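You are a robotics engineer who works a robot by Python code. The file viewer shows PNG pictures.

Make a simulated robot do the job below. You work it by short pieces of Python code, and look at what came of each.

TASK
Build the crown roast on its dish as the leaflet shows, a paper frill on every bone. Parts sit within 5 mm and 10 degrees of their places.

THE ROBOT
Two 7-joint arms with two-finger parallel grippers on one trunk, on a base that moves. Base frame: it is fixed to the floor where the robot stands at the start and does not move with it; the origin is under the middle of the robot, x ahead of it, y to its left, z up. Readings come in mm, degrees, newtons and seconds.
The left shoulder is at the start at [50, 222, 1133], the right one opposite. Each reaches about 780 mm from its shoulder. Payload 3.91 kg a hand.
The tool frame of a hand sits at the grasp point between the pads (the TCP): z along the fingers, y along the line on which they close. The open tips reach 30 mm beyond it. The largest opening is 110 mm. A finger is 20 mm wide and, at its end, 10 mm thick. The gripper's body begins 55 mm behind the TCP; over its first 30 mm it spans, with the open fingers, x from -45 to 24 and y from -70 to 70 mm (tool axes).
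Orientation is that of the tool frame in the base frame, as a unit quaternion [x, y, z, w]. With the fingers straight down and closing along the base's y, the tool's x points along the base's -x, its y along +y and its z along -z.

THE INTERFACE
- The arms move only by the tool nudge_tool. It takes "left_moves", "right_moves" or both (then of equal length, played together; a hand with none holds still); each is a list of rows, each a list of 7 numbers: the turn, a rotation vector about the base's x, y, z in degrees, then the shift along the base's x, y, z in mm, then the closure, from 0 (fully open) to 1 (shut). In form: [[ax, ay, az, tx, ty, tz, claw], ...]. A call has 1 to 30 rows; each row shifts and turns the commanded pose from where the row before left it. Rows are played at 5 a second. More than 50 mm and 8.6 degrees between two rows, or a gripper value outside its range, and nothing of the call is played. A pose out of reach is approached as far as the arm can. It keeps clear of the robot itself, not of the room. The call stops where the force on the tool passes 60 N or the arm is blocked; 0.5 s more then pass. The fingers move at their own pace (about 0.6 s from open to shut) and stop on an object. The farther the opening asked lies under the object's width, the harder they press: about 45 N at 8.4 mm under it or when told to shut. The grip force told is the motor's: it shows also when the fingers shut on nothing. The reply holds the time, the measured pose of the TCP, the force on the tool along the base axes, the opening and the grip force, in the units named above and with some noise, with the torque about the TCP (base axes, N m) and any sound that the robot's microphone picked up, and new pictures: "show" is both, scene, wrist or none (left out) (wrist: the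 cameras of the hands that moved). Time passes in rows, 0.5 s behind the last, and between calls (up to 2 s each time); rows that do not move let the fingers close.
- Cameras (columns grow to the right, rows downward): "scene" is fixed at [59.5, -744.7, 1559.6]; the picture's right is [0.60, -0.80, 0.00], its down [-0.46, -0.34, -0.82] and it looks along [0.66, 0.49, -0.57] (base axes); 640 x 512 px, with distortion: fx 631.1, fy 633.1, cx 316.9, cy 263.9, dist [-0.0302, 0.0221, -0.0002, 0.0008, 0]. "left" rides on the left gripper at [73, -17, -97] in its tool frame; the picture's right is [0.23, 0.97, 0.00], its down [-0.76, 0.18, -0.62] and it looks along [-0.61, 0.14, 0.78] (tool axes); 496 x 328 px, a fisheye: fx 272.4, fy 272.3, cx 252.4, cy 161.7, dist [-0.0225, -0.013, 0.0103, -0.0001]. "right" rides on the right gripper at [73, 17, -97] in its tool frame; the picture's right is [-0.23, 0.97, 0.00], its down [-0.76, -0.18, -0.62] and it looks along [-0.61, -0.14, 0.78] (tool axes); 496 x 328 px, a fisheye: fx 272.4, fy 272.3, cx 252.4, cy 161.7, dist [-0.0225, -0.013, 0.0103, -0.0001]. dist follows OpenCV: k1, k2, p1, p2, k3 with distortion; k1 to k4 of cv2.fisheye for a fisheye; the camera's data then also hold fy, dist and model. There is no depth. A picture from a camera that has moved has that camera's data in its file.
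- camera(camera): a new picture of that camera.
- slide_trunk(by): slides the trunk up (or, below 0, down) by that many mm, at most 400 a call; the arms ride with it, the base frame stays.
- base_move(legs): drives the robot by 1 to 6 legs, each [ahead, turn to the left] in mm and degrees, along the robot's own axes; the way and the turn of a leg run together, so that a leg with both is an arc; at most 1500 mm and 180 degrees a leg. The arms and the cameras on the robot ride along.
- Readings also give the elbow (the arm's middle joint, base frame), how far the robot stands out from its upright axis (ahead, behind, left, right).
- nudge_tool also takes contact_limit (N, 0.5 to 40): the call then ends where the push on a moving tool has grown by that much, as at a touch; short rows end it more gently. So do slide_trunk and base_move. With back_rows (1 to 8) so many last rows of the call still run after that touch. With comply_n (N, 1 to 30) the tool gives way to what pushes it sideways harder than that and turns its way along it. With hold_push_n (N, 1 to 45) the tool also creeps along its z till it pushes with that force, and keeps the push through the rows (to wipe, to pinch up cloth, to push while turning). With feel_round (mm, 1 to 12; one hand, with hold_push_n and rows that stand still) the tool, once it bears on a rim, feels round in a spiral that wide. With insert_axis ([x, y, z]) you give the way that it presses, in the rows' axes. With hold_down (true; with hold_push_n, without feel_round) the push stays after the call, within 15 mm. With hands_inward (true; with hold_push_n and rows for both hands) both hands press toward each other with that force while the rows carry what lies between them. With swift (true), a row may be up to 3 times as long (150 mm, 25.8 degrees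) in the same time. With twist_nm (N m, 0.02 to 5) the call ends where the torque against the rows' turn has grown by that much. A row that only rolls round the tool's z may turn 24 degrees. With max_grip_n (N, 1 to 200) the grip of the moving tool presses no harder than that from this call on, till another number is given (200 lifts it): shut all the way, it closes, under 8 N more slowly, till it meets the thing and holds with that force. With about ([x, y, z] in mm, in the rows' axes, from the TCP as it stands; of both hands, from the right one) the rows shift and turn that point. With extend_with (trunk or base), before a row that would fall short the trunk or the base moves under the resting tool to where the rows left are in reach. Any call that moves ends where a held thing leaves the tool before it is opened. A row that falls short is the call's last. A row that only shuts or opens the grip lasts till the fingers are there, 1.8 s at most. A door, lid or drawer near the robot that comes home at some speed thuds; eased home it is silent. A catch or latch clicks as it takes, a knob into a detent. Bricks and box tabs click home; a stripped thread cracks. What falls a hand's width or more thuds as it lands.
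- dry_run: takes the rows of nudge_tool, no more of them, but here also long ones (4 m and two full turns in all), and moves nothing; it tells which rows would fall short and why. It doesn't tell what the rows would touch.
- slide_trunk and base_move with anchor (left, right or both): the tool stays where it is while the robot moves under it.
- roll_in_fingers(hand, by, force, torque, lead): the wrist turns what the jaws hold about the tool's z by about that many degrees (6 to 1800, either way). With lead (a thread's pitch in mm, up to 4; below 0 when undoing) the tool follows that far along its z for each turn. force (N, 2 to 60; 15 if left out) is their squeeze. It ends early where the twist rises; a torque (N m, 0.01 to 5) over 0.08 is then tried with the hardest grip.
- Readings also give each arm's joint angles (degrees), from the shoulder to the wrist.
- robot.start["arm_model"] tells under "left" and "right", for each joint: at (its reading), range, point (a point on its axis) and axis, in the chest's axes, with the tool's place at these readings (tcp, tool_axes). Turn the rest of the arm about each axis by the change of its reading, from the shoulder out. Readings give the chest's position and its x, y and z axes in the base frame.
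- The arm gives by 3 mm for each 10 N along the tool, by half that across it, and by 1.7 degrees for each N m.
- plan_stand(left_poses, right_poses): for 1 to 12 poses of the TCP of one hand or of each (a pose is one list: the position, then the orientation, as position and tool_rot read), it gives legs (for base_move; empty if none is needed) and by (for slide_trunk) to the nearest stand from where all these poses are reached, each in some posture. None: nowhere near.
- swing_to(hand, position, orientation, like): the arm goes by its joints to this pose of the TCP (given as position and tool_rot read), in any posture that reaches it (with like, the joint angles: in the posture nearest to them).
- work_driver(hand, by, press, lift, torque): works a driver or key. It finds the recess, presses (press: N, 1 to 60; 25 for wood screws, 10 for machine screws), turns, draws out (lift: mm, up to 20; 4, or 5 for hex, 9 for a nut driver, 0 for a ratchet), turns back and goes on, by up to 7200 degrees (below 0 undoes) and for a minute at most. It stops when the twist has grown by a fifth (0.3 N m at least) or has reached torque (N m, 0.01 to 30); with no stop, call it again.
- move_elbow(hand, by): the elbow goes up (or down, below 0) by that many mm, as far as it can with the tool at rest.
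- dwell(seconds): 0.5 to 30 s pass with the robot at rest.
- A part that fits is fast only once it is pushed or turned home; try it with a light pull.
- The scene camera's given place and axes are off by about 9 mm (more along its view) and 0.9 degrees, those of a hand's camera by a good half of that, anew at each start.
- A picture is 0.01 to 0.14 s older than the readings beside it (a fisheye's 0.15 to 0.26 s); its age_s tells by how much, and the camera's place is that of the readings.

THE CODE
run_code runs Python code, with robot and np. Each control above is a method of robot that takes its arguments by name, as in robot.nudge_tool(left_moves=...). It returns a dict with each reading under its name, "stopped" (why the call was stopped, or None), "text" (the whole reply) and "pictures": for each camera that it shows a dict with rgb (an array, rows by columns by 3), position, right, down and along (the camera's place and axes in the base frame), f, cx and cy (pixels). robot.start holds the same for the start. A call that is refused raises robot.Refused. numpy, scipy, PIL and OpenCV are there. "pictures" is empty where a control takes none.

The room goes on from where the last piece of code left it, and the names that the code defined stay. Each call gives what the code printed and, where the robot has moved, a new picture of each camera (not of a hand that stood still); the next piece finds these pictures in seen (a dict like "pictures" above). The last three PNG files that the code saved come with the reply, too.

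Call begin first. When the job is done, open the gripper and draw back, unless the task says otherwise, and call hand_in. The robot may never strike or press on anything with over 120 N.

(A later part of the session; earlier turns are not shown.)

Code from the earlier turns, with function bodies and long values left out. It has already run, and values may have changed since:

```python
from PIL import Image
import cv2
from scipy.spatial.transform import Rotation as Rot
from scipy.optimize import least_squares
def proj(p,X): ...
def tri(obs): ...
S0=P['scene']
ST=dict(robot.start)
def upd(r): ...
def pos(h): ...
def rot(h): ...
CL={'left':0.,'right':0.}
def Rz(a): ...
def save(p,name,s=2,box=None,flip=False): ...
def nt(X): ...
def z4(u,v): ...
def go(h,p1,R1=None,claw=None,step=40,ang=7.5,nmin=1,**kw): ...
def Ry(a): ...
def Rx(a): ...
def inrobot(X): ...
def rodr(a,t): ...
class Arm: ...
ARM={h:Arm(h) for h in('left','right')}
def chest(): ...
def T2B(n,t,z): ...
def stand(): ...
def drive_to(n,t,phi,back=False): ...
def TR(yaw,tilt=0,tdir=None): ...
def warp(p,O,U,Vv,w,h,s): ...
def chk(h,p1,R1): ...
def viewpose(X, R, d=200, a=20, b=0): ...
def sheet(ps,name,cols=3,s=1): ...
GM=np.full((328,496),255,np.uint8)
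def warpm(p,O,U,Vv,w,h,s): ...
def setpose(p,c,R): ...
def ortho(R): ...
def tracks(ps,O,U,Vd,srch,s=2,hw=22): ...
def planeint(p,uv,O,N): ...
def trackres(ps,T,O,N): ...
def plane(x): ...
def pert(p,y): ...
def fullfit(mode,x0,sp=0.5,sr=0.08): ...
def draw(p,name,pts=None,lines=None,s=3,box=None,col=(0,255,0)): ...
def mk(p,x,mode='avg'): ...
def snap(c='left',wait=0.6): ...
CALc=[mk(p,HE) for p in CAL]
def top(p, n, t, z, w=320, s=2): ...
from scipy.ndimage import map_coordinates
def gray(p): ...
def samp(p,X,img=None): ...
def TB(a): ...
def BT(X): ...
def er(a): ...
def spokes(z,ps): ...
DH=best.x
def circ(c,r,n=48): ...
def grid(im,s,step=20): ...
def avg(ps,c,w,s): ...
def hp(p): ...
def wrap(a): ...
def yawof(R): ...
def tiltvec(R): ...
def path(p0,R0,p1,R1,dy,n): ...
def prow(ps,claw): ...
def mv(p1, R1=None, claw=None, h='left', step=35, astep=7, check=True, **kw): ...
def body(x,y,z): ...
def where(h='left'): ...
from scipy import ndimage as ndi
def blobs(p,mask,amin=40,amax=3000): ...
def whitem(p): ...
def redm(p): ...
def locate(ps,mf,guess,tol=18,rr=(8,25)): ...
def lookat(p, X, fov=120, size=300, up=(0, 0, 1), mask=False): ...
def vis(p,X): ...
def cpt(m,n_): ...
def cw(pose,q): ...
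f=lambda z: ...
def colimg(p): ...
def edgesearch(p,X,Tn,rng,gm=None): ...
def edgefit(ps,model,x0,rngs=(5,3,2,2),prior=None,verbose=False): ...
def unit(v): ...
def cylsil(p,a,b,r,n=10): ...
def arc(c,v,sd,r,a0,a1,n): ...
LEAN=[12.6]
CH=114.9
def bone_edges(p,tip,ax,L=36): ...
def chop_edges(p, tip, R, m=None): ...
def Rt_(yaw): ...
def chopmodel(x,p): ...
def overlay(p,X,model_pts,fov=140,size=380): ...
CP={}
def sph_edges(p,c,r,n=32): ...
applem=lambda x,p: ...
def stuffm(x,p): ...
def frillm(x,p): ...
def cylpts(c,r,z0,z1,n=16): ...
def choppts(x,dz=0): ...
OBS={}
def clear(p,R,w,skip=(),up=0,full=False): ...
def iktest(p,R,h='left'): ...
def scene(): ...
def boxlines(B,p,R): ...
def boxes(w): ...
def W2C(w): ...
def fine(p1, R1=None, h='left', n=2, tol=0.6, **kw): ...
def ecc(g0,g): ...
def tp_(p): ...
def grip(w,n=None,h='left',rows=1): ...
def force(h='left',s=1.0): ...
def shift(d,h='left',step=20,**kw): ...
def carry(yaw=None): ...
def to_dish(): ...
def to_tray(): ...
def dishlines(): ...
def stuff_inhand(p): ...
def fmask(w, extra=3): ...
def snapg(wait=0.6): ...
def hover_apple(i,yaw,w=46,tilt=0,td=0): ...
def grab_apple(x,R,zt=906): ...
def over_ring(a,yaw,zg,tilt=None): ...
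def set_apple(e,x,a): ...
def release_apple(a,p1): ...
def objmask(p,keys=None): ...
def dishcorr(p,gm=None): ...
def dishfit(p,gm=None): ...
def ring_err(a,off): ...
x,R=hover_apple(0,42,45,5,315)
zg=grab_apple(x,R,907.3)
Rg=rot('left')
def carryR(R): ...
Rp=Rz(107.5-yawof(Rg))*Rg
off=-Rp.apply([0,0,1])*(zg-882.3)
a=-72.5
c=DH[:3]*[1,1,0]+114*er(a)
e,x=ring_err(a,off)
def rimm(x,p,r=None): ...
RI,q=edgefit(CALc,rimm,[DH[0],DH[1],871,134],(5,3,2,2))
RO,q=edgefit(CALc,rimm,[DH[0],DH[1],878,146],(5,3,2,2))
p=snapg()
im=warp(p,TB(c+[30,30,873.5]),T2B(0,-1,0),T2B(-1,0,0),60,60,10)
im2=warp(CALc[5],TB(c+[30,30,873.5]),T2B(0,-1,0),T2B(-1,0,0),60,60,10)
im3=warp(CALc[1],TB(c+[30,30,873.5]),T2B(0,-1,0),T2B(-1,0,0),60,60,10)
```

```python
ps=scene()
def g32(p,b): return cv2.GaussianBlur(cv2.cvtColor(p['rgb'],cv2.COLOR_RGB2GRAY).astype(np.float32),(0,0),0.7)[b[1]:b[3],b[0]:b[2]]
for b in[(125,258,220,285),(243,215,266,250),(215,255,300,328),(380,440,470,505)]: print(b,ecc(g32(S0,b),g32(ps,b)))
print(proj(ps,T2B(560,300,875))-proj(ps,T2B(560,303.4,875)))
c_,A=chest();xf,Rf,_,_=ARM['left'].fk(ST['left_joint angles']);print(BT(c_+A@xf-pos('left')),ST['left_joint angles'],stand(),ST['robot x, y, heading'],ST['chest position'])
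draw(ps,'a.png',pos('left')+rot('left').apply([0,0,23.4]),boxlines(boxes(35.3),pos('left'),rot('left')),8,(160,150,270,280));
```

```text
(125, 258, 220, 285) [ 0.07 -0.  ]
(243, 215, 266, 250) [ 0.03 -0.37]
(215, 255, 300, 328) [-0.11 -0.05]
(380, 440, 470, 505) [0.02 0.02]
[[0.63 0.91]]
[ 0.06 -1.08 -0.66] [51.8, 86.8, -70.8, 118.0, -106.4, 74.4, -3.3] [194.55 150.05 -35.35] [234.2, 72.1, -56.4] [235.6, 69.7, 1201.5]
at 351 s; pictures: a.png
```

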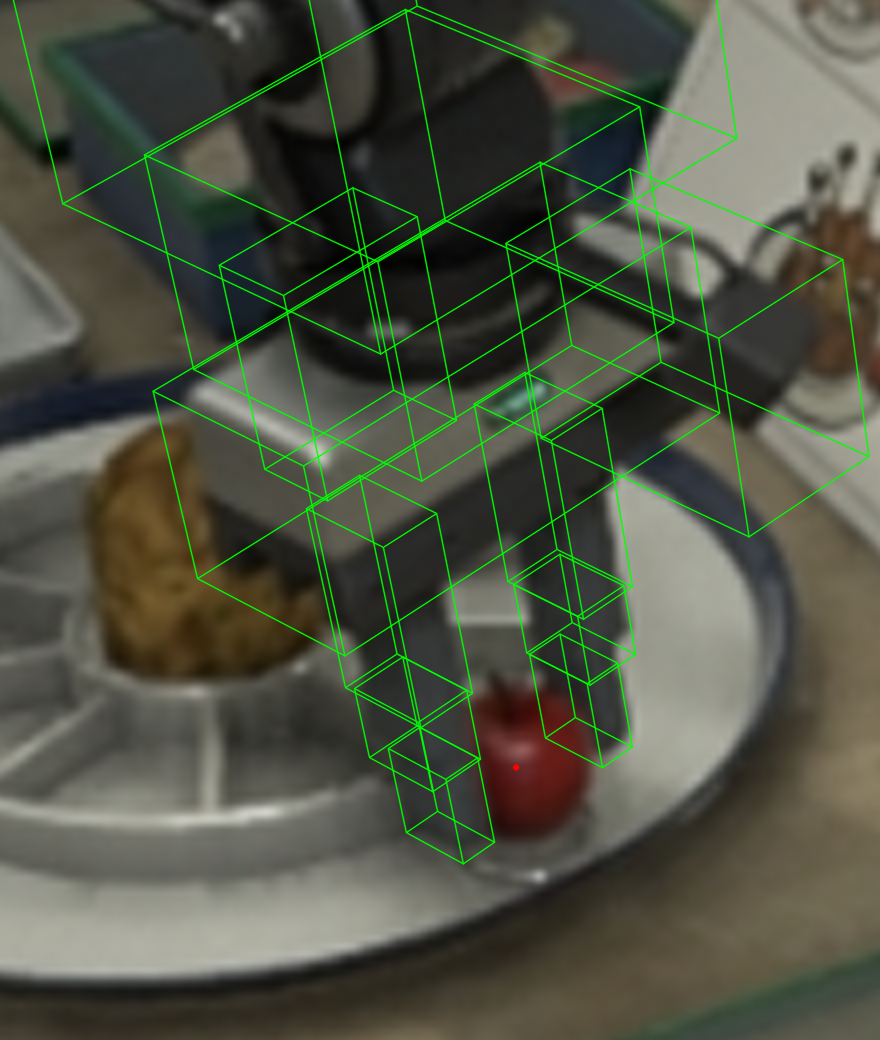

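```python
def rimfit(p,gm,x0=(0,0)):
    # white-to-blue edge of the dish, signed search along the radius
    A=np.arange(0,360,3.);E=er(A);rs=np.arange(-9,9.01,0.25);o=np.array([RI[0]+x0[0],RI[1]+x0[1],RI[2]])
    Q=TB(o+E[:,None]*(RI[3]+rs)[None,:,None]);uv=proj(p,Q.reshape(-1,3));V=map_coordinates(gray(p),[uv[:,1],uv[:,0]],order=1).reshape(len(A),-1)
    ok=(map_coordinates(gm,[uv[:,1],uv[:,0]],order=0)>0).reshape(len(A),-1).all(1)
    G=ndi.gaussian_filter1d(V,2,axis=1,order=1)*-1;i=G.argmax(1);ok&=(G.max(1)>2)&(i>2)&(i<len(rs)-3)
    return E[ok,:2],rs[i][ok]+E[ok,:2]@np.array(x0)
dishfit0=dishfit
def dishfit(p,gm=None):
    gm=GM if gm is None else gm
    E,d=rimfit(p,gm);y=np.zeros(2)
    if len(d)>8: y=least_squares(lambda y:np.r_[(E@y-d),y*0.1],y,loss='cauchy',f_scale=0.7).x
    q=dict(p);q['position']=p['position']-TB([y[0],y[1],0]);s,n,sc=dishfit0(q,gm)
    w=n/(n+len(d)+1e-9) if sc>50 else 0
    return np.r_[y+w*s[:2],0],len(d),np.round(y,1),n,np.round(y+s[:2],1),sc
for p in CALc: print(dishfit(p))
def ring_err(a,off):
    p=snapg();ac=BT(p['tp']-off);x,q=edgefit([p],applem,[*ac,17.6],(4,3,2),prior=[10,10,.05,.3])
    gm=objmask(p);u=proj(p,TB(x[:3]))[0];cv2.circle(gm,(int(u[0]),int(u[1])),44,0,-1);d=dishfit(p,gm)
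    e=x[:2]-(DH[:2]+114*er(a)[:2]+d[0][:2]);print('dish',d,'err',e,x[2])
    draw(p,'b.png',applem(x,p)[0],[l+TB(d[0]) for l in dishlines()+[TB(circ(DH[:3]*[1,1,0]+114*er(a)+[0,0,873.5],17))]],3,(50,0,450,230));return e,x
e,x=ring_err(a,off);shift((-e[0],-e[1],-1));e,x=ring_err(a,off)
if np.linalg.norm(e)>1: shift((-e[0],-e[1],0))
r=shift((0,0,-7),step=1,contact_limit=2);where();e,x=ring_err(a,off);p1=snapg()
```

```text
(array([ 0.56, -0.2 ,  0.  ]), 63, array([ 0.7, -0.2]), 133, array([ 0.5, -0.2]), 77)
(array([-0.53, -1.14,  0.  ]), 63, array([-1. , -1.5]), 117, array([-0.3, -1. ]), 77)
(array([-0.03,  0.1 ,  0.  ]), 60, array([0.1, 0. ]), 105, array([-0.1,  0.1]), 86)
(array([-0.82, -0.22,  0.  ]), 65, array([-0.9, -0.1]), 121, array([-0.8, -0.3]), 84)
(array([0.15, 0.12, 0.  ]), 73, array([ 0.3, -0.1]), 157, array([0.1, 0.2]), 87)
(array([0.14, 0.41, 0.  ]), 80, array([0.2, 0.4]), 174, array([0.1, 0.4]), 70)
dish (array([ 0.19, -3.23,  0.  ]), 42, array([ 0.2, -3.2]), 13, array([ 1.2, -2.1]), 42) err [0.19 2.09] 891.0329467550205
dish (array([-0.99, -3.26,  0.  ]), 39, array([-1. , -3.3]), 15, array([ 0.3, -2.5]), 29) err [-0.08 -0.67] 889.9158791091546
STOPPED: stopped in row 4 (left hand): the force on the tool changed by as much as was asked; the commanded pose now lies on the row's line, as far along as the tool got
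left [699.19 281.9  910.  ] yaw 107.6 tilt 5.4 w 35.3 gf 8.9 F [-0.4, -0.3, 1.1] q [51.4, 86.1, -71.0, 117.7, -107.0, 74.2, -2.7]
dish (array([-0.34, -3.23,  0.  ]), 35, array([-0.3, -3.2]), 14, array([ 1., -3.]), 29) err [-0.09 -0.63] 887.0517778134159
at 355 s; pictures: scene, left, b.png
```

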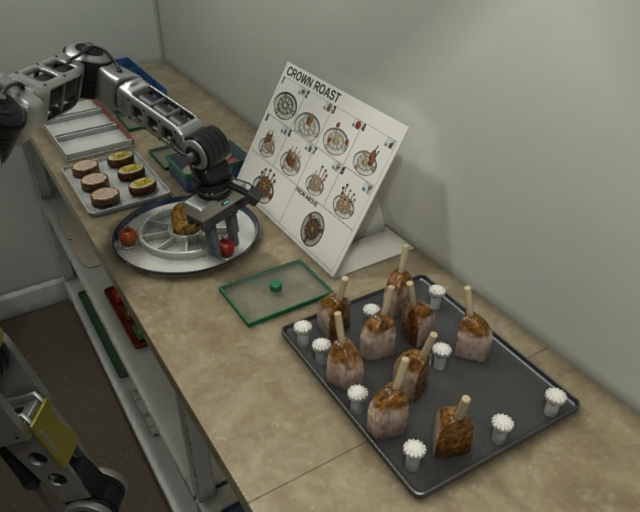

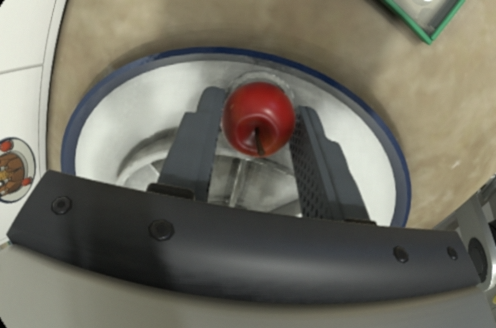

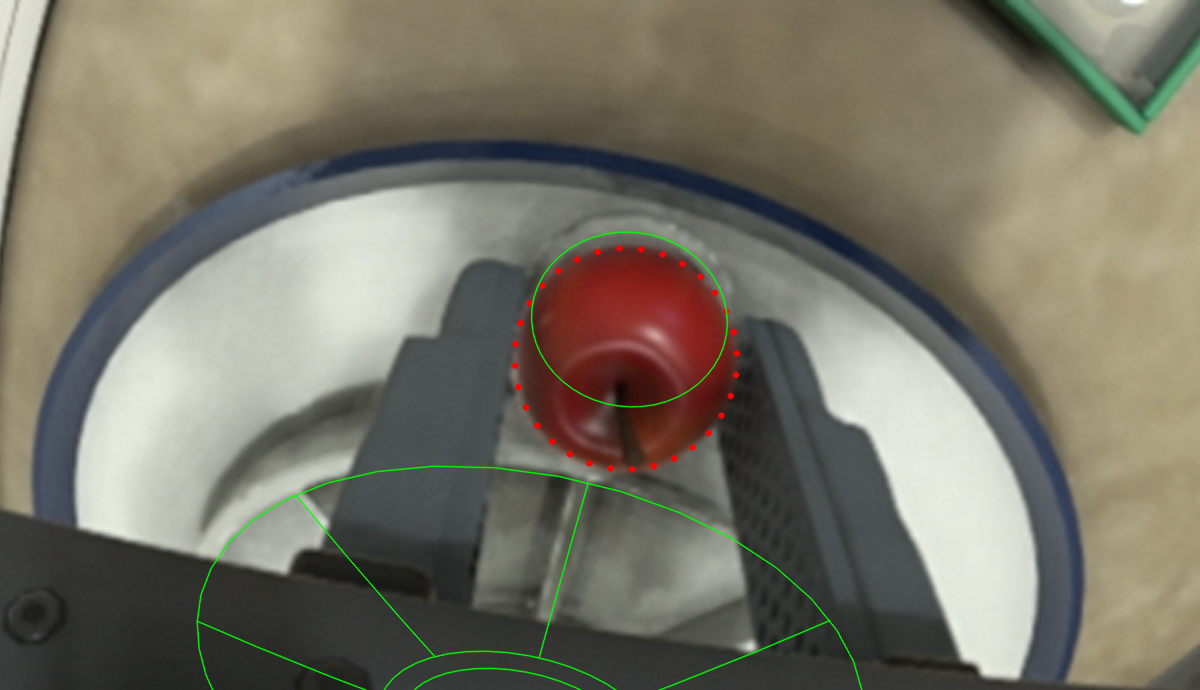

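```python
release_apple(-72.5,p1);OBS['apple-72']=TB(cylpts(DH[:3]+114*er(-72.5),18,872,905))
RV=[]
for n,t,z,yaw in[(700,290,1020,107),(660,340,1020,107),(668,400,1020,107),(668,420,1060,60),(640,395,1020,0),(668,395,1020,160),(700,400,1020,210),(700,300,980,160),(700,290,980,107),(700,290,980,50)]:
    mv(T2B(n,t,z),TR(yaw),claw=0);p=snapg();RV.append(p);print((n,t,z,yaw),dishfit(p,objmask(p)),ST['left_joint angles'])
```

```text
[701.45 283.54 886.88  17.43] (90, 0.49) [-0.65 -3.01]
(700, 290, 1020, 107) (array([-0.25, -2.59,  0.  ]), 41, array([-0.3, -2.7]), 138, array([-0.2, -2.6]), 73) [60.7, 90.5, -59.4, 117.8, -89.2, 91.0, -10.6]
(660, 340, 1020, 107) (array([-0.18, -2.11,  0.  ]), 47, array([-0.1, -2.2]), 153, array([-0.2, -2.1]), 77) [58.7, 106.0, -62.4, 126.2, -84.9, 83.3, -15.4]
(668, 400, 1020, 107) (array([ 0.07, -0.23,  0.  ]), 58, array([ 0.4, -0.4]), 127, array([-0.1, -0.1]), 84) [59.7, 115.4, -67.5, 122.1, -82.1, 78.8, -29.4]
(668, 420, 1060, 60) (array([-1.13, -0.19,  0.  ]), 46, array([-1.1, -0.2]), 118, array([-1.2, -0.2]), 93) [63.9, 117.7, -63.6, 119.3, -78.1, 86.9, -80.3]
(640, 395, 1020, 0) (array([-1.39, -1.14,  0.  ]), 58, array([-1.7, -1.5]), 155, array([-1.3, -1. ]), 78) [67.3, 117.6, -73.5, 128.4, -84.3, 80.4, -132.9]
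(668, 395, 1020, 160) (array([-0.55, -1.23,  0.  ]), 48, array([-0. , -1.4]), 137, array([-0.7, -1.2]), 83) [62.0, 113.5, -69.1, 122.5, -84.0, 80.1, 25.6]
(700, 400, 1020, 210) (array([ 0.25, -1.93,  0.  ]), 58, array([ 0.1, -2.3]), 150, array([ 0.3, -1.8]), 77) [59.3, 109.6, -65.8, 114.7, -83.2, 81.2, 72.1]
(700, 300, 980, 160) (array([ 1.02, -2.2 ,  0.  ]), 28, array([ 1.1, -1.8]), 119, array([ 1. , -2.3]), 77) [55.6, 92.1, -62.9, 117.3, -92.0, 83.4, 40.9]
(700, 290, 980, 107) (array([ 1.44, -2.08,  0.  ]), 30, array([ 1.3, -1.9]), 103, array([ 1.5, -2.1]), 68) [54.4, 90.2, -60.7, 117.1, -92.4, 84.2, -10.5]
(700, 290, 980, 50) (array([-0.3, -3. ,  0. ]), 41, array([-0.1, -1.9]), 112, array([-0.4, -3.4]), 66) [52.6, 90.6, -59.2, 118.0, -92.8, 83.7, -67.0]
at 386 s; pictures: scene, left, a.png
```

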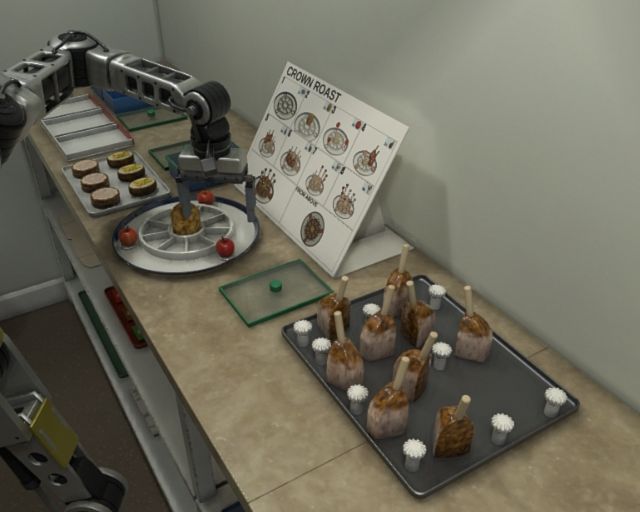

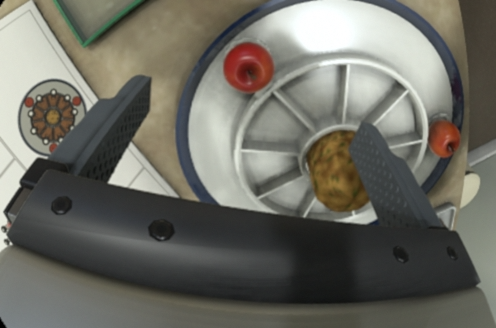

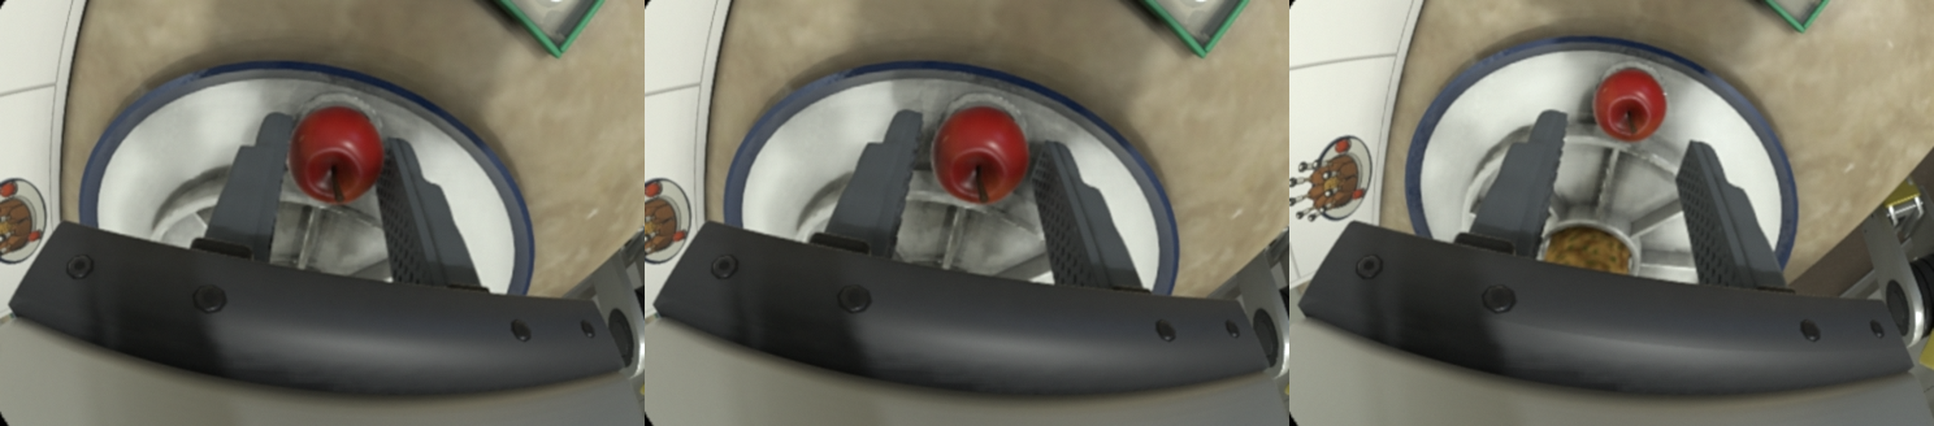

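```python
mv(T2B(700,290,1100));carry(120);to_tray()
def gpose(x):
    # vertical hand, camera on the chop's outer side, pads over the top 35 mm of the bone
    return cw(x,np.array([-4.0,0,975.])),TR(x[2]+180)
k='I';x=CP[k];g,R=gpose(x);print(clear(g,R,30,(k,),full=True))
mv(g+[0,0,110],R,claw=W2C(34));p1=snapg();mv(g+[0,0,50],R);p2=snapg();where()
x2,q=edgefit([p2],chopmodel,x,(4,3,2));print(x,x2,q)
sheet([overlay(p,T2B(x[0],x[1],915),chopmodel(x2,p)[0][chopmodel(x2,p)[2]>0],110,800) for p in(p1,p2)],'a.png',2)
```

```text
legs [[0.0, -54.431230807673316], [340.80069799895557, 0.0], [0.0, 29.786074836179523]] stand [ 189.32 -194.9   -60.68]
[('f6', (40.1, 3)), ('f7', (49.2, 0)), ('H', (53.7, 3))]
left [ 755.07 -301.57 1024.4 ] yaw 67.6 tilt 0.3 w 38.0 gf 0.0 F [0.1, -1.1, -0.4] q [63.8, 85.0, -59.5, 105.3, -91.2, 94.6, -32.2]
[ 754.78 -304.6  -112.24] [ 754.56 -305.18 -111.45] (15, 0.29)
at 402 s; pictures: scene, right, left, a.png
```

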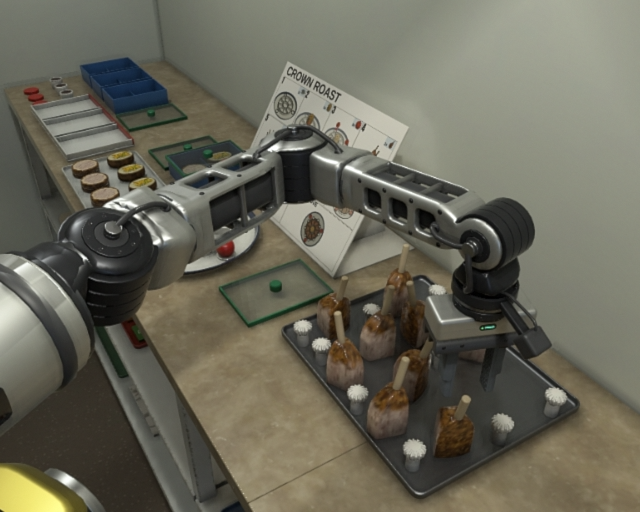

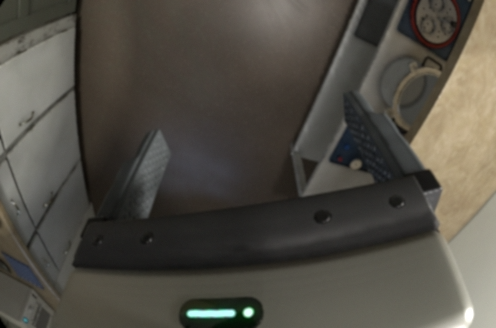

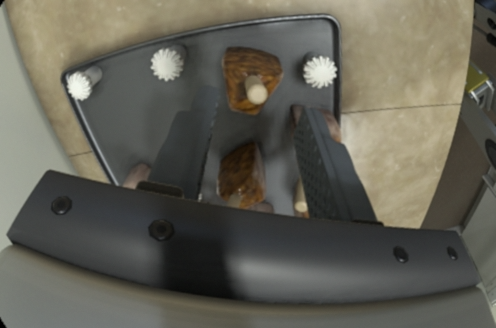

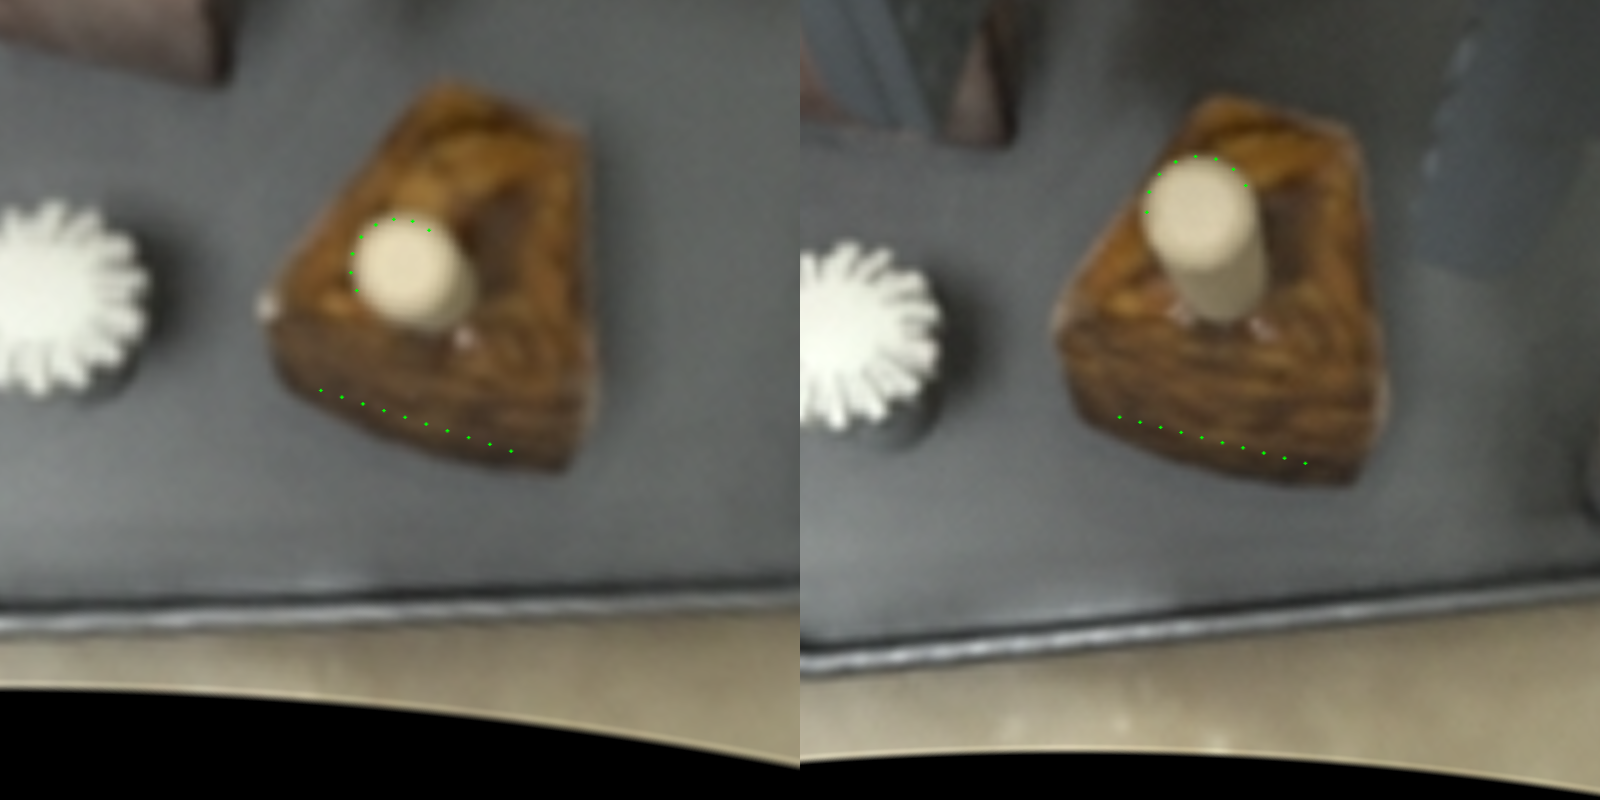

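```python
IV=[p1,p2]
for dy,d in[(-70,200),(60,200),(120,210),(180,210)]:
    R2=TR(x[2]+180+dy);q=viewpose(cw(x,np.array([-22,0,905.])),R2,d,24);q[2]=max(q[2],1030);mv(q,R2,claw=0);IV.append(snapg())
SH=np.array([-89,39.5,83.5,5.5, 42,39.5,86,4.5])  # centre u, base r_in, r_out, side offset, shoulder height, r_in, r_out, offset
def section(uc,ri,ro,off,z):
    ai=20-np.degrees(np.arcsin(off/ri));ao=20-np.degrees(np.arcsin(off/ro));c=np.array([uc,0,z])
    return c,c+ro*er(-ao),c+ro*er(ao),c+ri*er(ai),c+ri*er(-ai),ao
def body_pts(sh):
    X=[];Tn=[];S=[section(sh[0],sh[1],sh[2],sh[3],-CH),section(sh[0],sh[5],sh[6],sh[7],-CH+sh[4])]
    def seg(a,b,n,l=.12):
        X.append(a+(b-a)*np.linspace(l,1-l,n)[:,None]);Tn.append(np.tile(unit(b-a),(n,1)))
    for (c,oR,oL,iL,iR,ao),ro in zip(S,(sh[2],sh[6])):
        A=np.linspace(-.88*ao,.88*ao,14);X.append(c+ro*er(A));Tn.append(er(A+90));seg(oL,iL,9);seg(iL,iR,5,.2);seg(iR,oR,9)
    for i in range(1,5): seg(S[0][i],S[1][i],5,.2)
    hull=np.array([q for s_ in S for q in s_[1:5]]+[[-10.9,0,-49],[-25,6,-54],[-25,-6,-54]])
    return np.concatenate(X),np.concatenate(Tn),hull
def chop_edges(p,tip,R,sh=None,bone=True):
    X,Tn,H=body_pts(SH if sh is None else sh);X=X@R.T+tip;Tn=Tn@R.T
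    # keep the points that lie on the outline, tested in a pinhole view
    d=unit(tip-R[:,2]*90-p['position']);a=unit(np.cross(d,R[:,1]));b=np.cross(d,a)
    pin=lambda Q:np.c_[(Q-p['position'])@a,(Q-p['position'])@b]/((Q-p['position'])@d)[:,None]*200
    from scipy.spatial import ConvexHull
    u=pin(X);eq=ConvexHull(np.r_[u,pin(H@R.T+tip)]).equations;W=((u@eq[:,:2].T+eq[:,2]).max(1)>-0.25)*1.0
    l=np.radians(LEAN[0]);Xb,Tb,Wb=bone_edges(p,tip,R@np.array([np.sin(l),0,np.cos(l)]))
    return np.r_[Xb,X],np.r_[Tb,Tn],np.r_[(np.r_[np.full(20,Wb[0]*.5+.5),Wb[20:]])*bone,W]
chopmodel=lambda x,p:chop_edges(p,T2B(x[0],x[1],980.4),Rt_(x[2]))
for i,p in enumerate(IV): p['i']=i
def m(z,p):
    sh=np.r_[SH[0],z[1:8]];o=z[8+2*p['i']:10+2*p['i']];return chop_edges(p,T2B(x[0]+o[0],x[1]+o[1],980.4),Rt_(z[0]),sh)
z,q=edgefit(IV,m,np.r_[x[2],SH[1:],np.zeros(12)],(5,4,3,2,2),prior=[10]*8+[1]*12);print(z,q)
sheet([overlay(p,T2B(x[0],x[1],915),m(z,p)[0][m(z,p)[2]>0],110,600) for p in IV],'a.png',3)
```

```text
[-112.29   40.3    85.37    3.74   52.09   44.56   85.63    5.31    0.48   -0.24   -0.1    -0.65    1.22   -2.06   -0.67   -0.77    0.25   -0.7     0.67
   -0.05] (398, 0.42)
at 416 s; pictures: scene, left, a.png
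```

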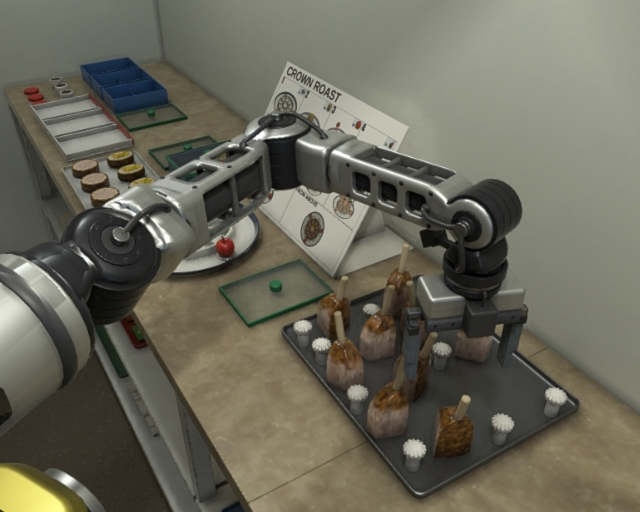

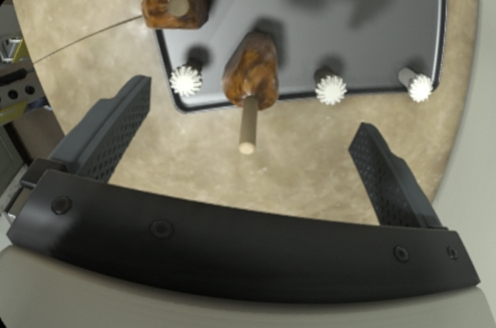

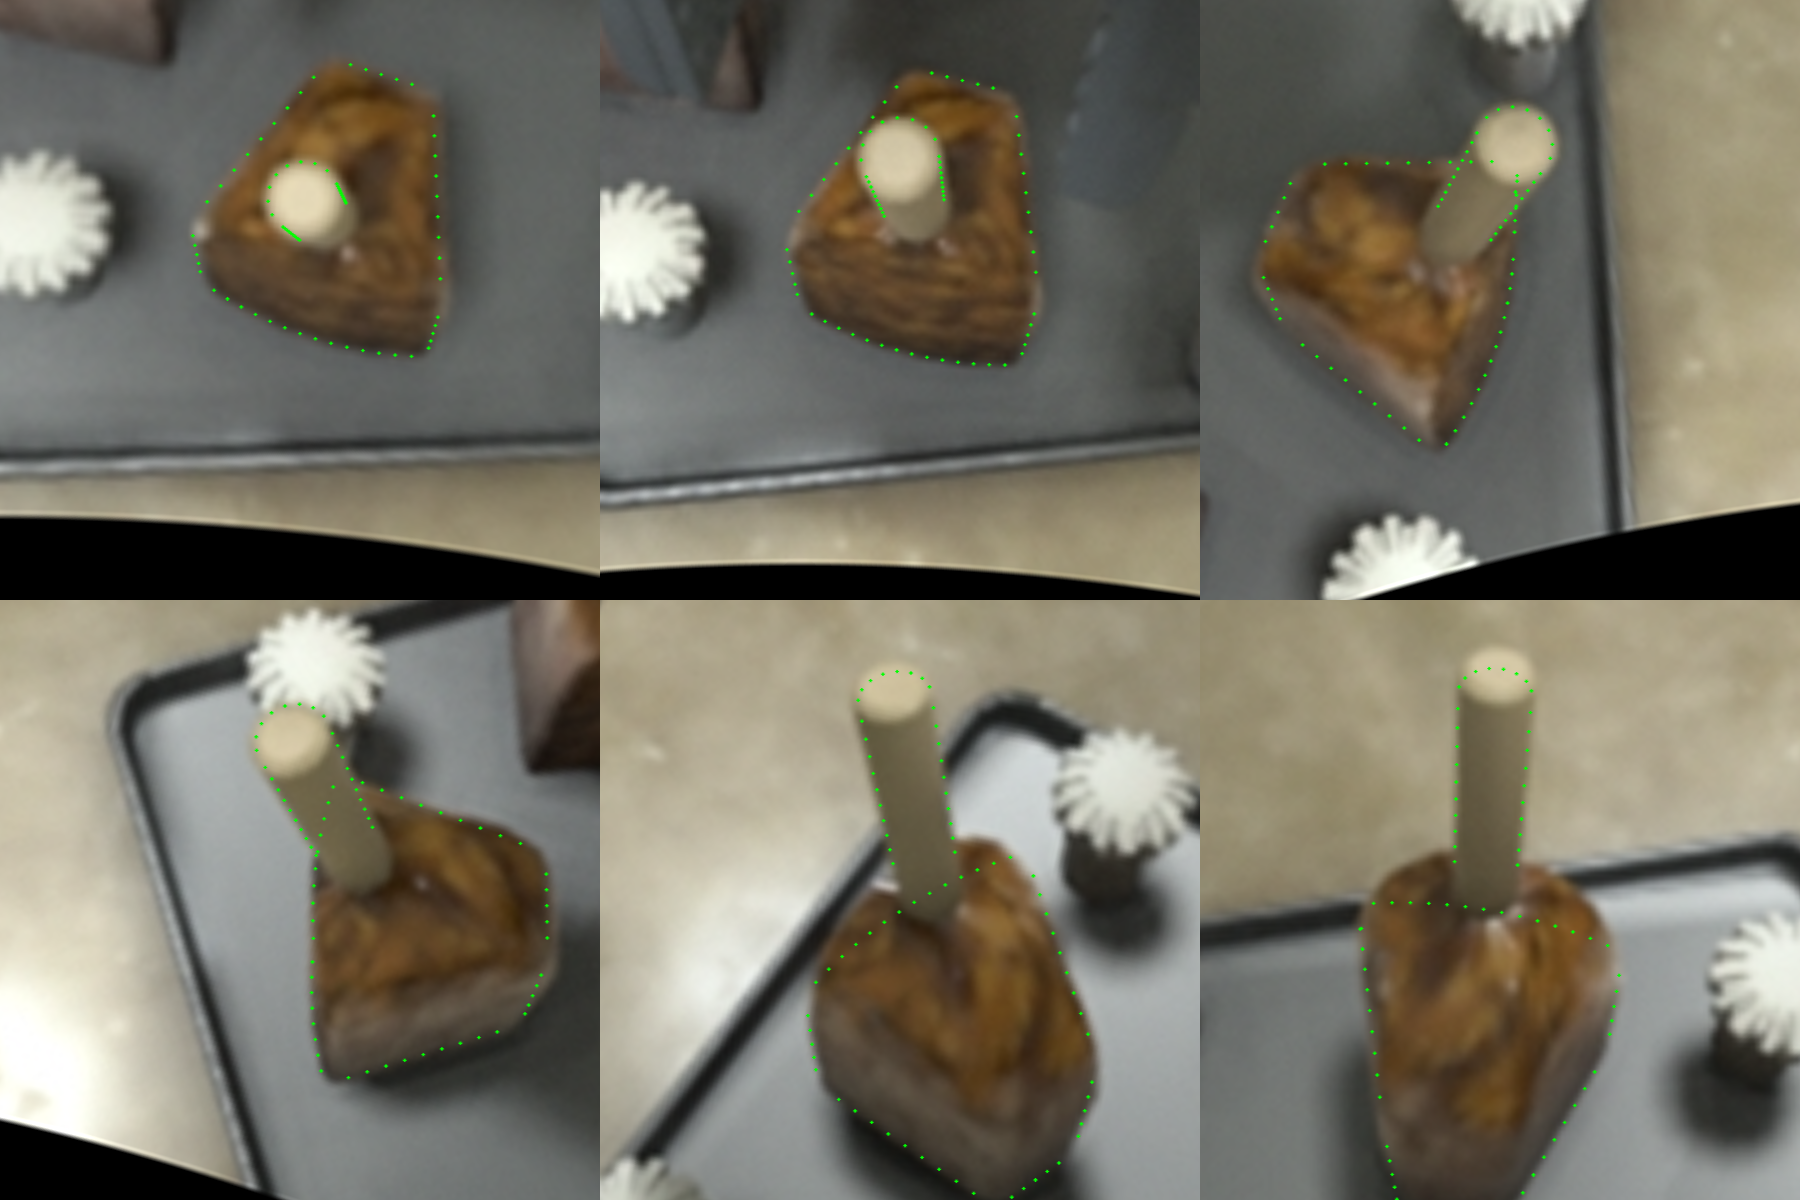

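```python
SH=np.r_[SH[0],z[1:8]];TR0=88.2
def fit_chop(p,x,rngs=(5,3,2,2),bone=True):
    return edgefit([p],lambda x,p:chop_edges(p,T2B(x[0],x[1],980.4),Rt_(x[2]),bone=bone),x,rngs)
def chop_ov(p,tip,R,fov=120,size=600,lines=None,bone=True):
    X,Tn,W=chop_edges(p,tip,R,bone=bone);uv=proj(p,X);ok=(W>0)&(map_coordinates(p['gm'],[uv[:,1],uv[:,0]],order=0)>0)
    im=overlay(p,tip+R@np.array([-15,0,-90.]),X[ok],fov,size)
    if lines:
        f=lookat(p,tip+R@np.array([-15,0,-90.]),fov,size)[1]
        for l in lines: cv2.polylines(im,[np.round(f(l)*16-8).astype(np.int32)],False,(255,0,255),1,cv2.LINE_AA,4)
    return im
HELD={}
def pick_chop(k):
    x=CP[k];g,R=gpose(x);print('clear',clear(g,R,34,(k,),full=True))
    q=pos('left');
    if q[2]<1030: q[2]=1030;mv(q)
    mv(g+[0,0,85],R,claw=W2C(34));grip(34,25);mv(g+[0,0,48],R);p0=snapg();x,q=fit_chop(p0,x);print('seen',x,x-CP[k],q)
    g,R=gpose(x);d=g-p0['tp'];mv(pos('left')+d*[1,1,0],R,check=False);r=shift((0,0,d[2]+14),step=12,contact_limit=3)
    p1=snapg();x,q=fit_chop(p1,x,(4,3,2));g,R=gpose(x);d=g-p1['tp'];print('again',x,q,BT(d),wrap(yawof(R)-yawof(Rot.from_matrix(p1['tR']))))
    if r['stopped'] or np.linalg.norm(d[:2])>4: Image.fromarray(chop_ov(p1,T2B(x[0],x[1],980.4),Rt_(x[2]))).save('a.png');raise RuntimeError('check')
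    mv(pos('left')+d,R,check=False,step=7);p2=snapg();x,q=fit_chop(p2,x,(3,2,2));print('at grip',x,q,p2['tR'].T@(gpose(x)[0]-p2['tp']))
    tip=T2B(x[0],x[1],980.4);HELD.update(k=k,t=p2['tR'].T@(tip-p2['tp']),R=p2['tR'].T@Rt_(x[2]),t0=p2['tR'].T@(tip-p2['tp']),R0=p2['tR'].T@Rt_(x[2]))
    grip(0,25,rows=3);shift((0,0,14),step=5);p3=snapg();where();inhand(p3)
    sheet([chop_ov(p0,tip,Rt_(x[2])),chop_ov(p2,tip,Rt_(x[2])),chop_ov(p3,*heldpose(p3),bone=False)],'a.png',3);del OBS[k]
def heldpose(p): return p['tp']+p['tR']@HELD['t'],p['tR']@HELD['R']
def inhand(p,rngs=(5,3,2,2)):
    # the bone lies between the pads: free are the swing about the closing line, the turn about the bone, and a little roll
    t0,R0=HELD['t'].copy(),HELD['R'].copy();piv=np.array([0,0,12.])
    def ps(y):
        Q=Rot.from_rotvec(y[:3],degrees=True).as_matrix();return piv+Q@(t0-piv)+[0,y[3],0],Q@R0
    y,q=edgefit([p],lambda y,p:chop_edges(p,p['tp']+p['tR']@ps(y)[0],p['tR']@ps(y)[1],bone=False),[0,0,0,0],rngs,prior=[.7,3,5,1])
    HELD['t'],HELD['R']=ps(y);print('in hand change',y,q)
pick_chop('I')
```

```text
clear [('f6', (39.4, 3)), ('f7', (47.9, 0)), ('H', (52.8, 3))]
seen [ 754.06 -305.1  -112.46] [-0.73 -0.5  -0.22] (67, 0.38)
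again [ 754.26 -304.88 -112.3 ] (59, 0.47) [ -0.77   1.12 -13.97] 0.04365396196627103
at grip [ 754.06 -305.82 -112.8 ] (47, 0.33) [-1.23  0.09  0.56]
left [ 756.38 -301.92  990.4 ] yaw 67.6 tilt 0.5 w 9.9 gf 21.9 F [0.1, 0.8, -0.9] q [46.9, 83.8, -48.6, 104.8, -94.9, 89.9, -32.3]
in hand change [-0.27 -0.08 -0.27  0.4 ] (22, 0.34)
at 432 s; pictures: scene, left, a.png
```

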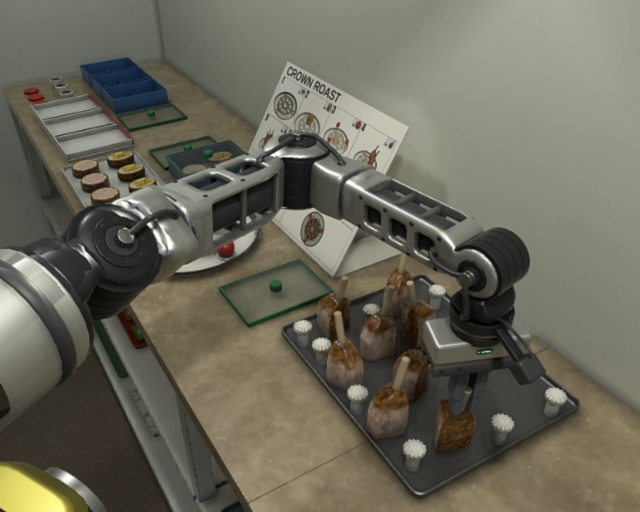

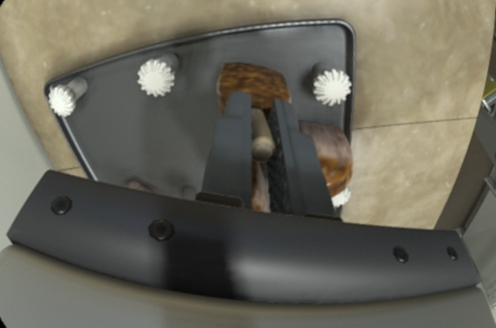

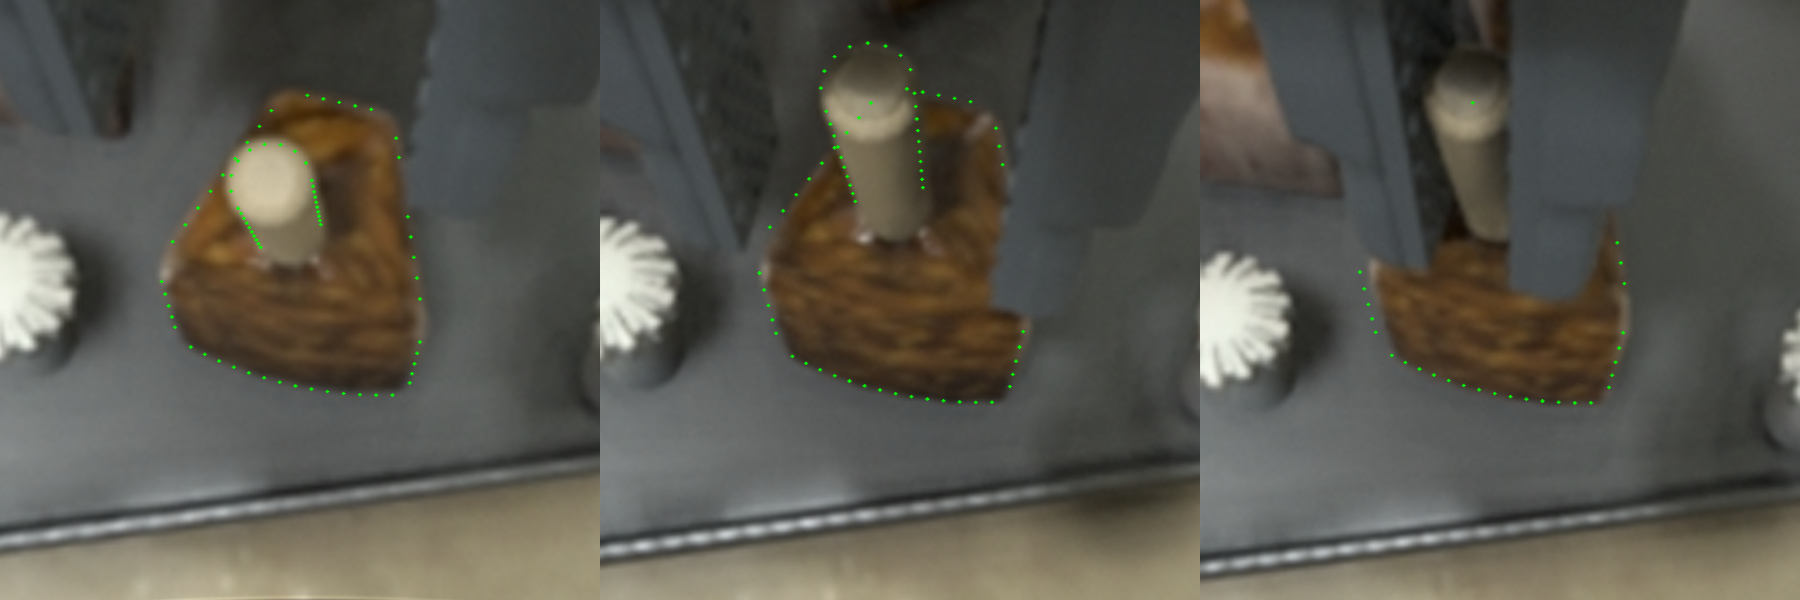

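```python
SEC=[-92.5+40*k for k in range(9)];ZF=870.5
def heldmask(p,gm):
    tip,R=heldpose(p);X,Tn,H=body_pts(SH);gm=gm.copy()
    cv2.fillConvexPoly(gm,cv2.convexHull(np.round(proj(p,np.r_[X,H]@R.T+tip)).astype(np.int32)),0);return cv2.erode(gm,np.ones((5,5),np.uint8))
def chop_err(s,name='a.png'):
    a=SEC[s];p=snapg();tip,R=heldpose(p);d=dishfit(p,heldmask(p,objmask(p)))
    base=BT(tip+R@np.array([-26,0,-CH]));want=DH[:3]+(TR0-26)*er(a)+d[0];e=base[:2]-want[:2]
    rv=Rot.from_matrix(Rt_(a)@R.T).as_rotvec(degrees=True)
    print('dish',d,'| err',e,'rad/tan %.1f %.1f'%(e@er(a)[:2],e@er(a+90)[:2]),'base z %.1f'%base[2],'rot',rv)
    im=chop_ov(p,tip,R,150,640,[l+TB(d[0]) for l in dishlines()],bone=False);return e,base[2],rv,im,p
def correct(e,dz,rv,**kw):
    # turn about the chop's foot, then shift
    R1=Rot.from_rotvec(rv,degrees=True);ft=rot('left').apply(HELD['t']+HELD['R']@np.array([-26,0,-CH]))
    d=TB([-e[0],-e[1],0])+ft-R1.apply(ft)
    upd(robot.nudge_tool(left_moves=[list(map(float,np.r_[rv,d,CL['left']]))]))
    if dz: return shift((0,0,dz),**kw)
def over_sector(s):
    a=SEC[s];Rtool=Rot.from_matrix(Rt_(a)@HELD['R'].T);tip=TB(DH[:3]*[1,1,0]+TR0*er(a)+[0,0,ZF+CH]);g=tip-Rtool.apply(HELD['t'])
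    mv(g+[0,0,130],Rtool);mv(g+[0,0,75],Rtool);p=snapg();inhand(p,(3,2));ims=[]
    e,zb,rv,im,p=chop_err(s);ims.append(im);r=correct(e,896-zb,rv,step=10,contact_limit=2.5)
    e,zb,rv,im,p=chop_err(s);ims.append(im)
    if not r['stopped']:
        r=correct(e,888-zb,rv*(np.linalg.norm(rv)>0.4),step=4,contact_limit=2.5);e,zb,rv,im,p=chop_err(s);ims.append(im)
    sheet(ims,'a.png',3);where();return e,zb
def lift_carry(yaw=None):
    shift((0,0,1115-pos('left')[2]),step=20);mv(body(400,330,1115),None if yaw is None else TR(yaw))
lift_carry();to_dish();e,zb=over_sector(0)
```

```text
legs [[0.0, -30.22909185582367], [-343.8137054107311, 0.0], [0.0, 55.87650794588444]] stand [195.86 152.48 -34.04]
in hand change [-0.28  0.03  0.55  0.43] (18, 0.3)
dish (array([-1.01, -2.21,  0.  ]), 52, array([-1. , -2.3]), 90, array([-1. , -2.1]), 68) | err [-1.37  2.21] rad/tan -2.2 -1.5 base z 945.0 rot [-0.34 -0.29  0.45]
dish (array([ 0.03, -2.46,  0.  ]), 55, array([-0. , -2.5]), 72, array([ 0.1, -2.4]), 68) | err [ 0.44 -0.8 ] rad/tan 0.8 0.5 base z 897.1 rot [-0.01 -0.01  0.08]
dish (array([-1.28, -2.38,  0.  ]), 54, array([-1.3, -1.8]), 67, array([-1.3, -2.8]), 67) | err [1.08 1.  ] rad/tan -1.0 1.0 base z 886.5 rot [-0.03 -0.    0.01]
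left [664.93 307.78 996.1 ] yaw 88.2 tilt 0.8 w 9.9 gf 22.1 F [0.7, -0.2, -1.0] q [63.6, 95.5, -68.9, 126.0, -91.9, 84.3, -26.7]
at 450 s; pictures: scene, right, left, a.png
```

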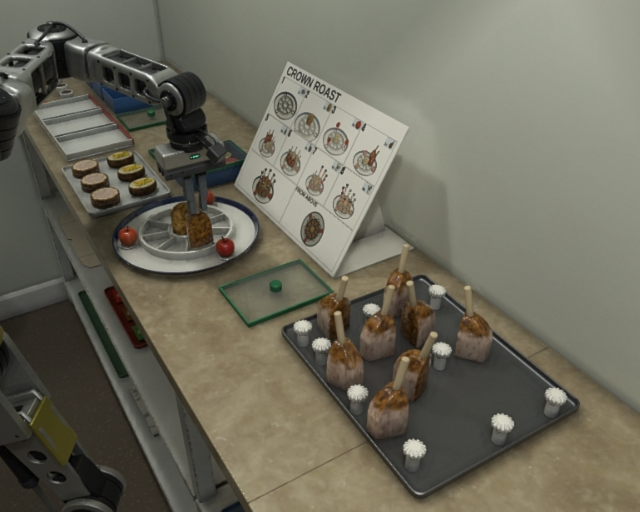

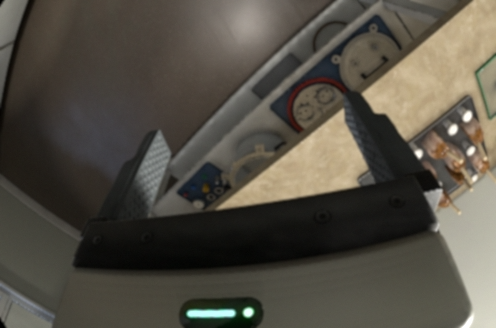

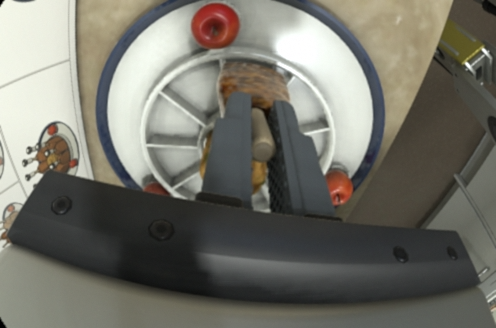

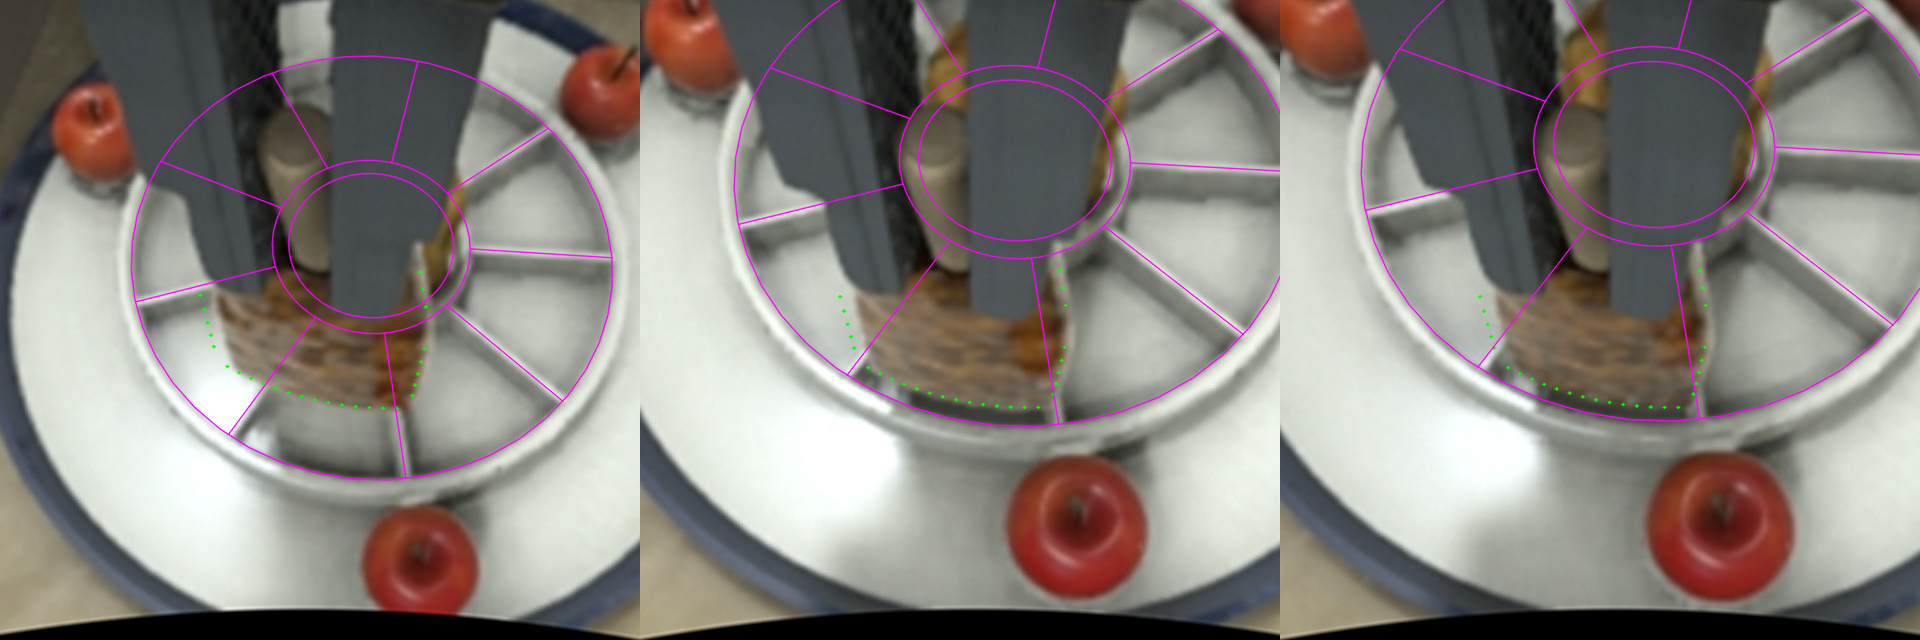

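```python
def seat(s,e,zb):
    if np.linalg.norm(e)>0.8: shift((-e[0],-e[1],0))
    r=shift((0,0,876-zb),step=2,contact_limit=2.5);e,zb,rv,im0,p=chop_err(s)
    if r['stopped']: Image.fromarray(im0).save('a.png');raise RuntimeError('early touch')
    if np.linalg.norm(e)>0.9: shift((-e[0]*.8,-e[1]*.8,0),contact_limit=2.5)
    r=shift((0,0,866-zb),step=1,contact_limit=2.5);print(force());p=snapg();inhand(p,(3,2));e,zb,rv,im,p=chop_err(s);sheet([im0,im],'a.png',2);return r['stopped'] and zb<873
print(seat(0,e,zb))
```

```text
dish (array([ 0.17, -1.89,  0.  ]), 53, array([ 0.2, -1.9]), 56, array([ 0.1, -1.9]), 74) | err [-0.76 -0.47] rad/tan 0.5 -0.7 base z 877.8 rot [-0.12  0.07 -0.  ]
STOPPED: stopped in row 9 (left hand): the force on the tool changed by as much as was asked; the commanded pose now lies on the row's line, as far along as the tool got
[-0.2   0.78  0.3 ]
in hand change [ 0.15 -0.67 -1.2  -0.33] (20, 0.22)
dish (array([-0.93, -2.94,  0.  ]), 53, array([-0.9, -2.8]), 54, array([-1. , -3.1]), 75) | err [-0.18  0.99] rad/tan -1.0 -0.2 base z 870.6 rot [-0.58  0.45 -1.2 ]
True
at 457 s; pictures: scene, left, a.png
```

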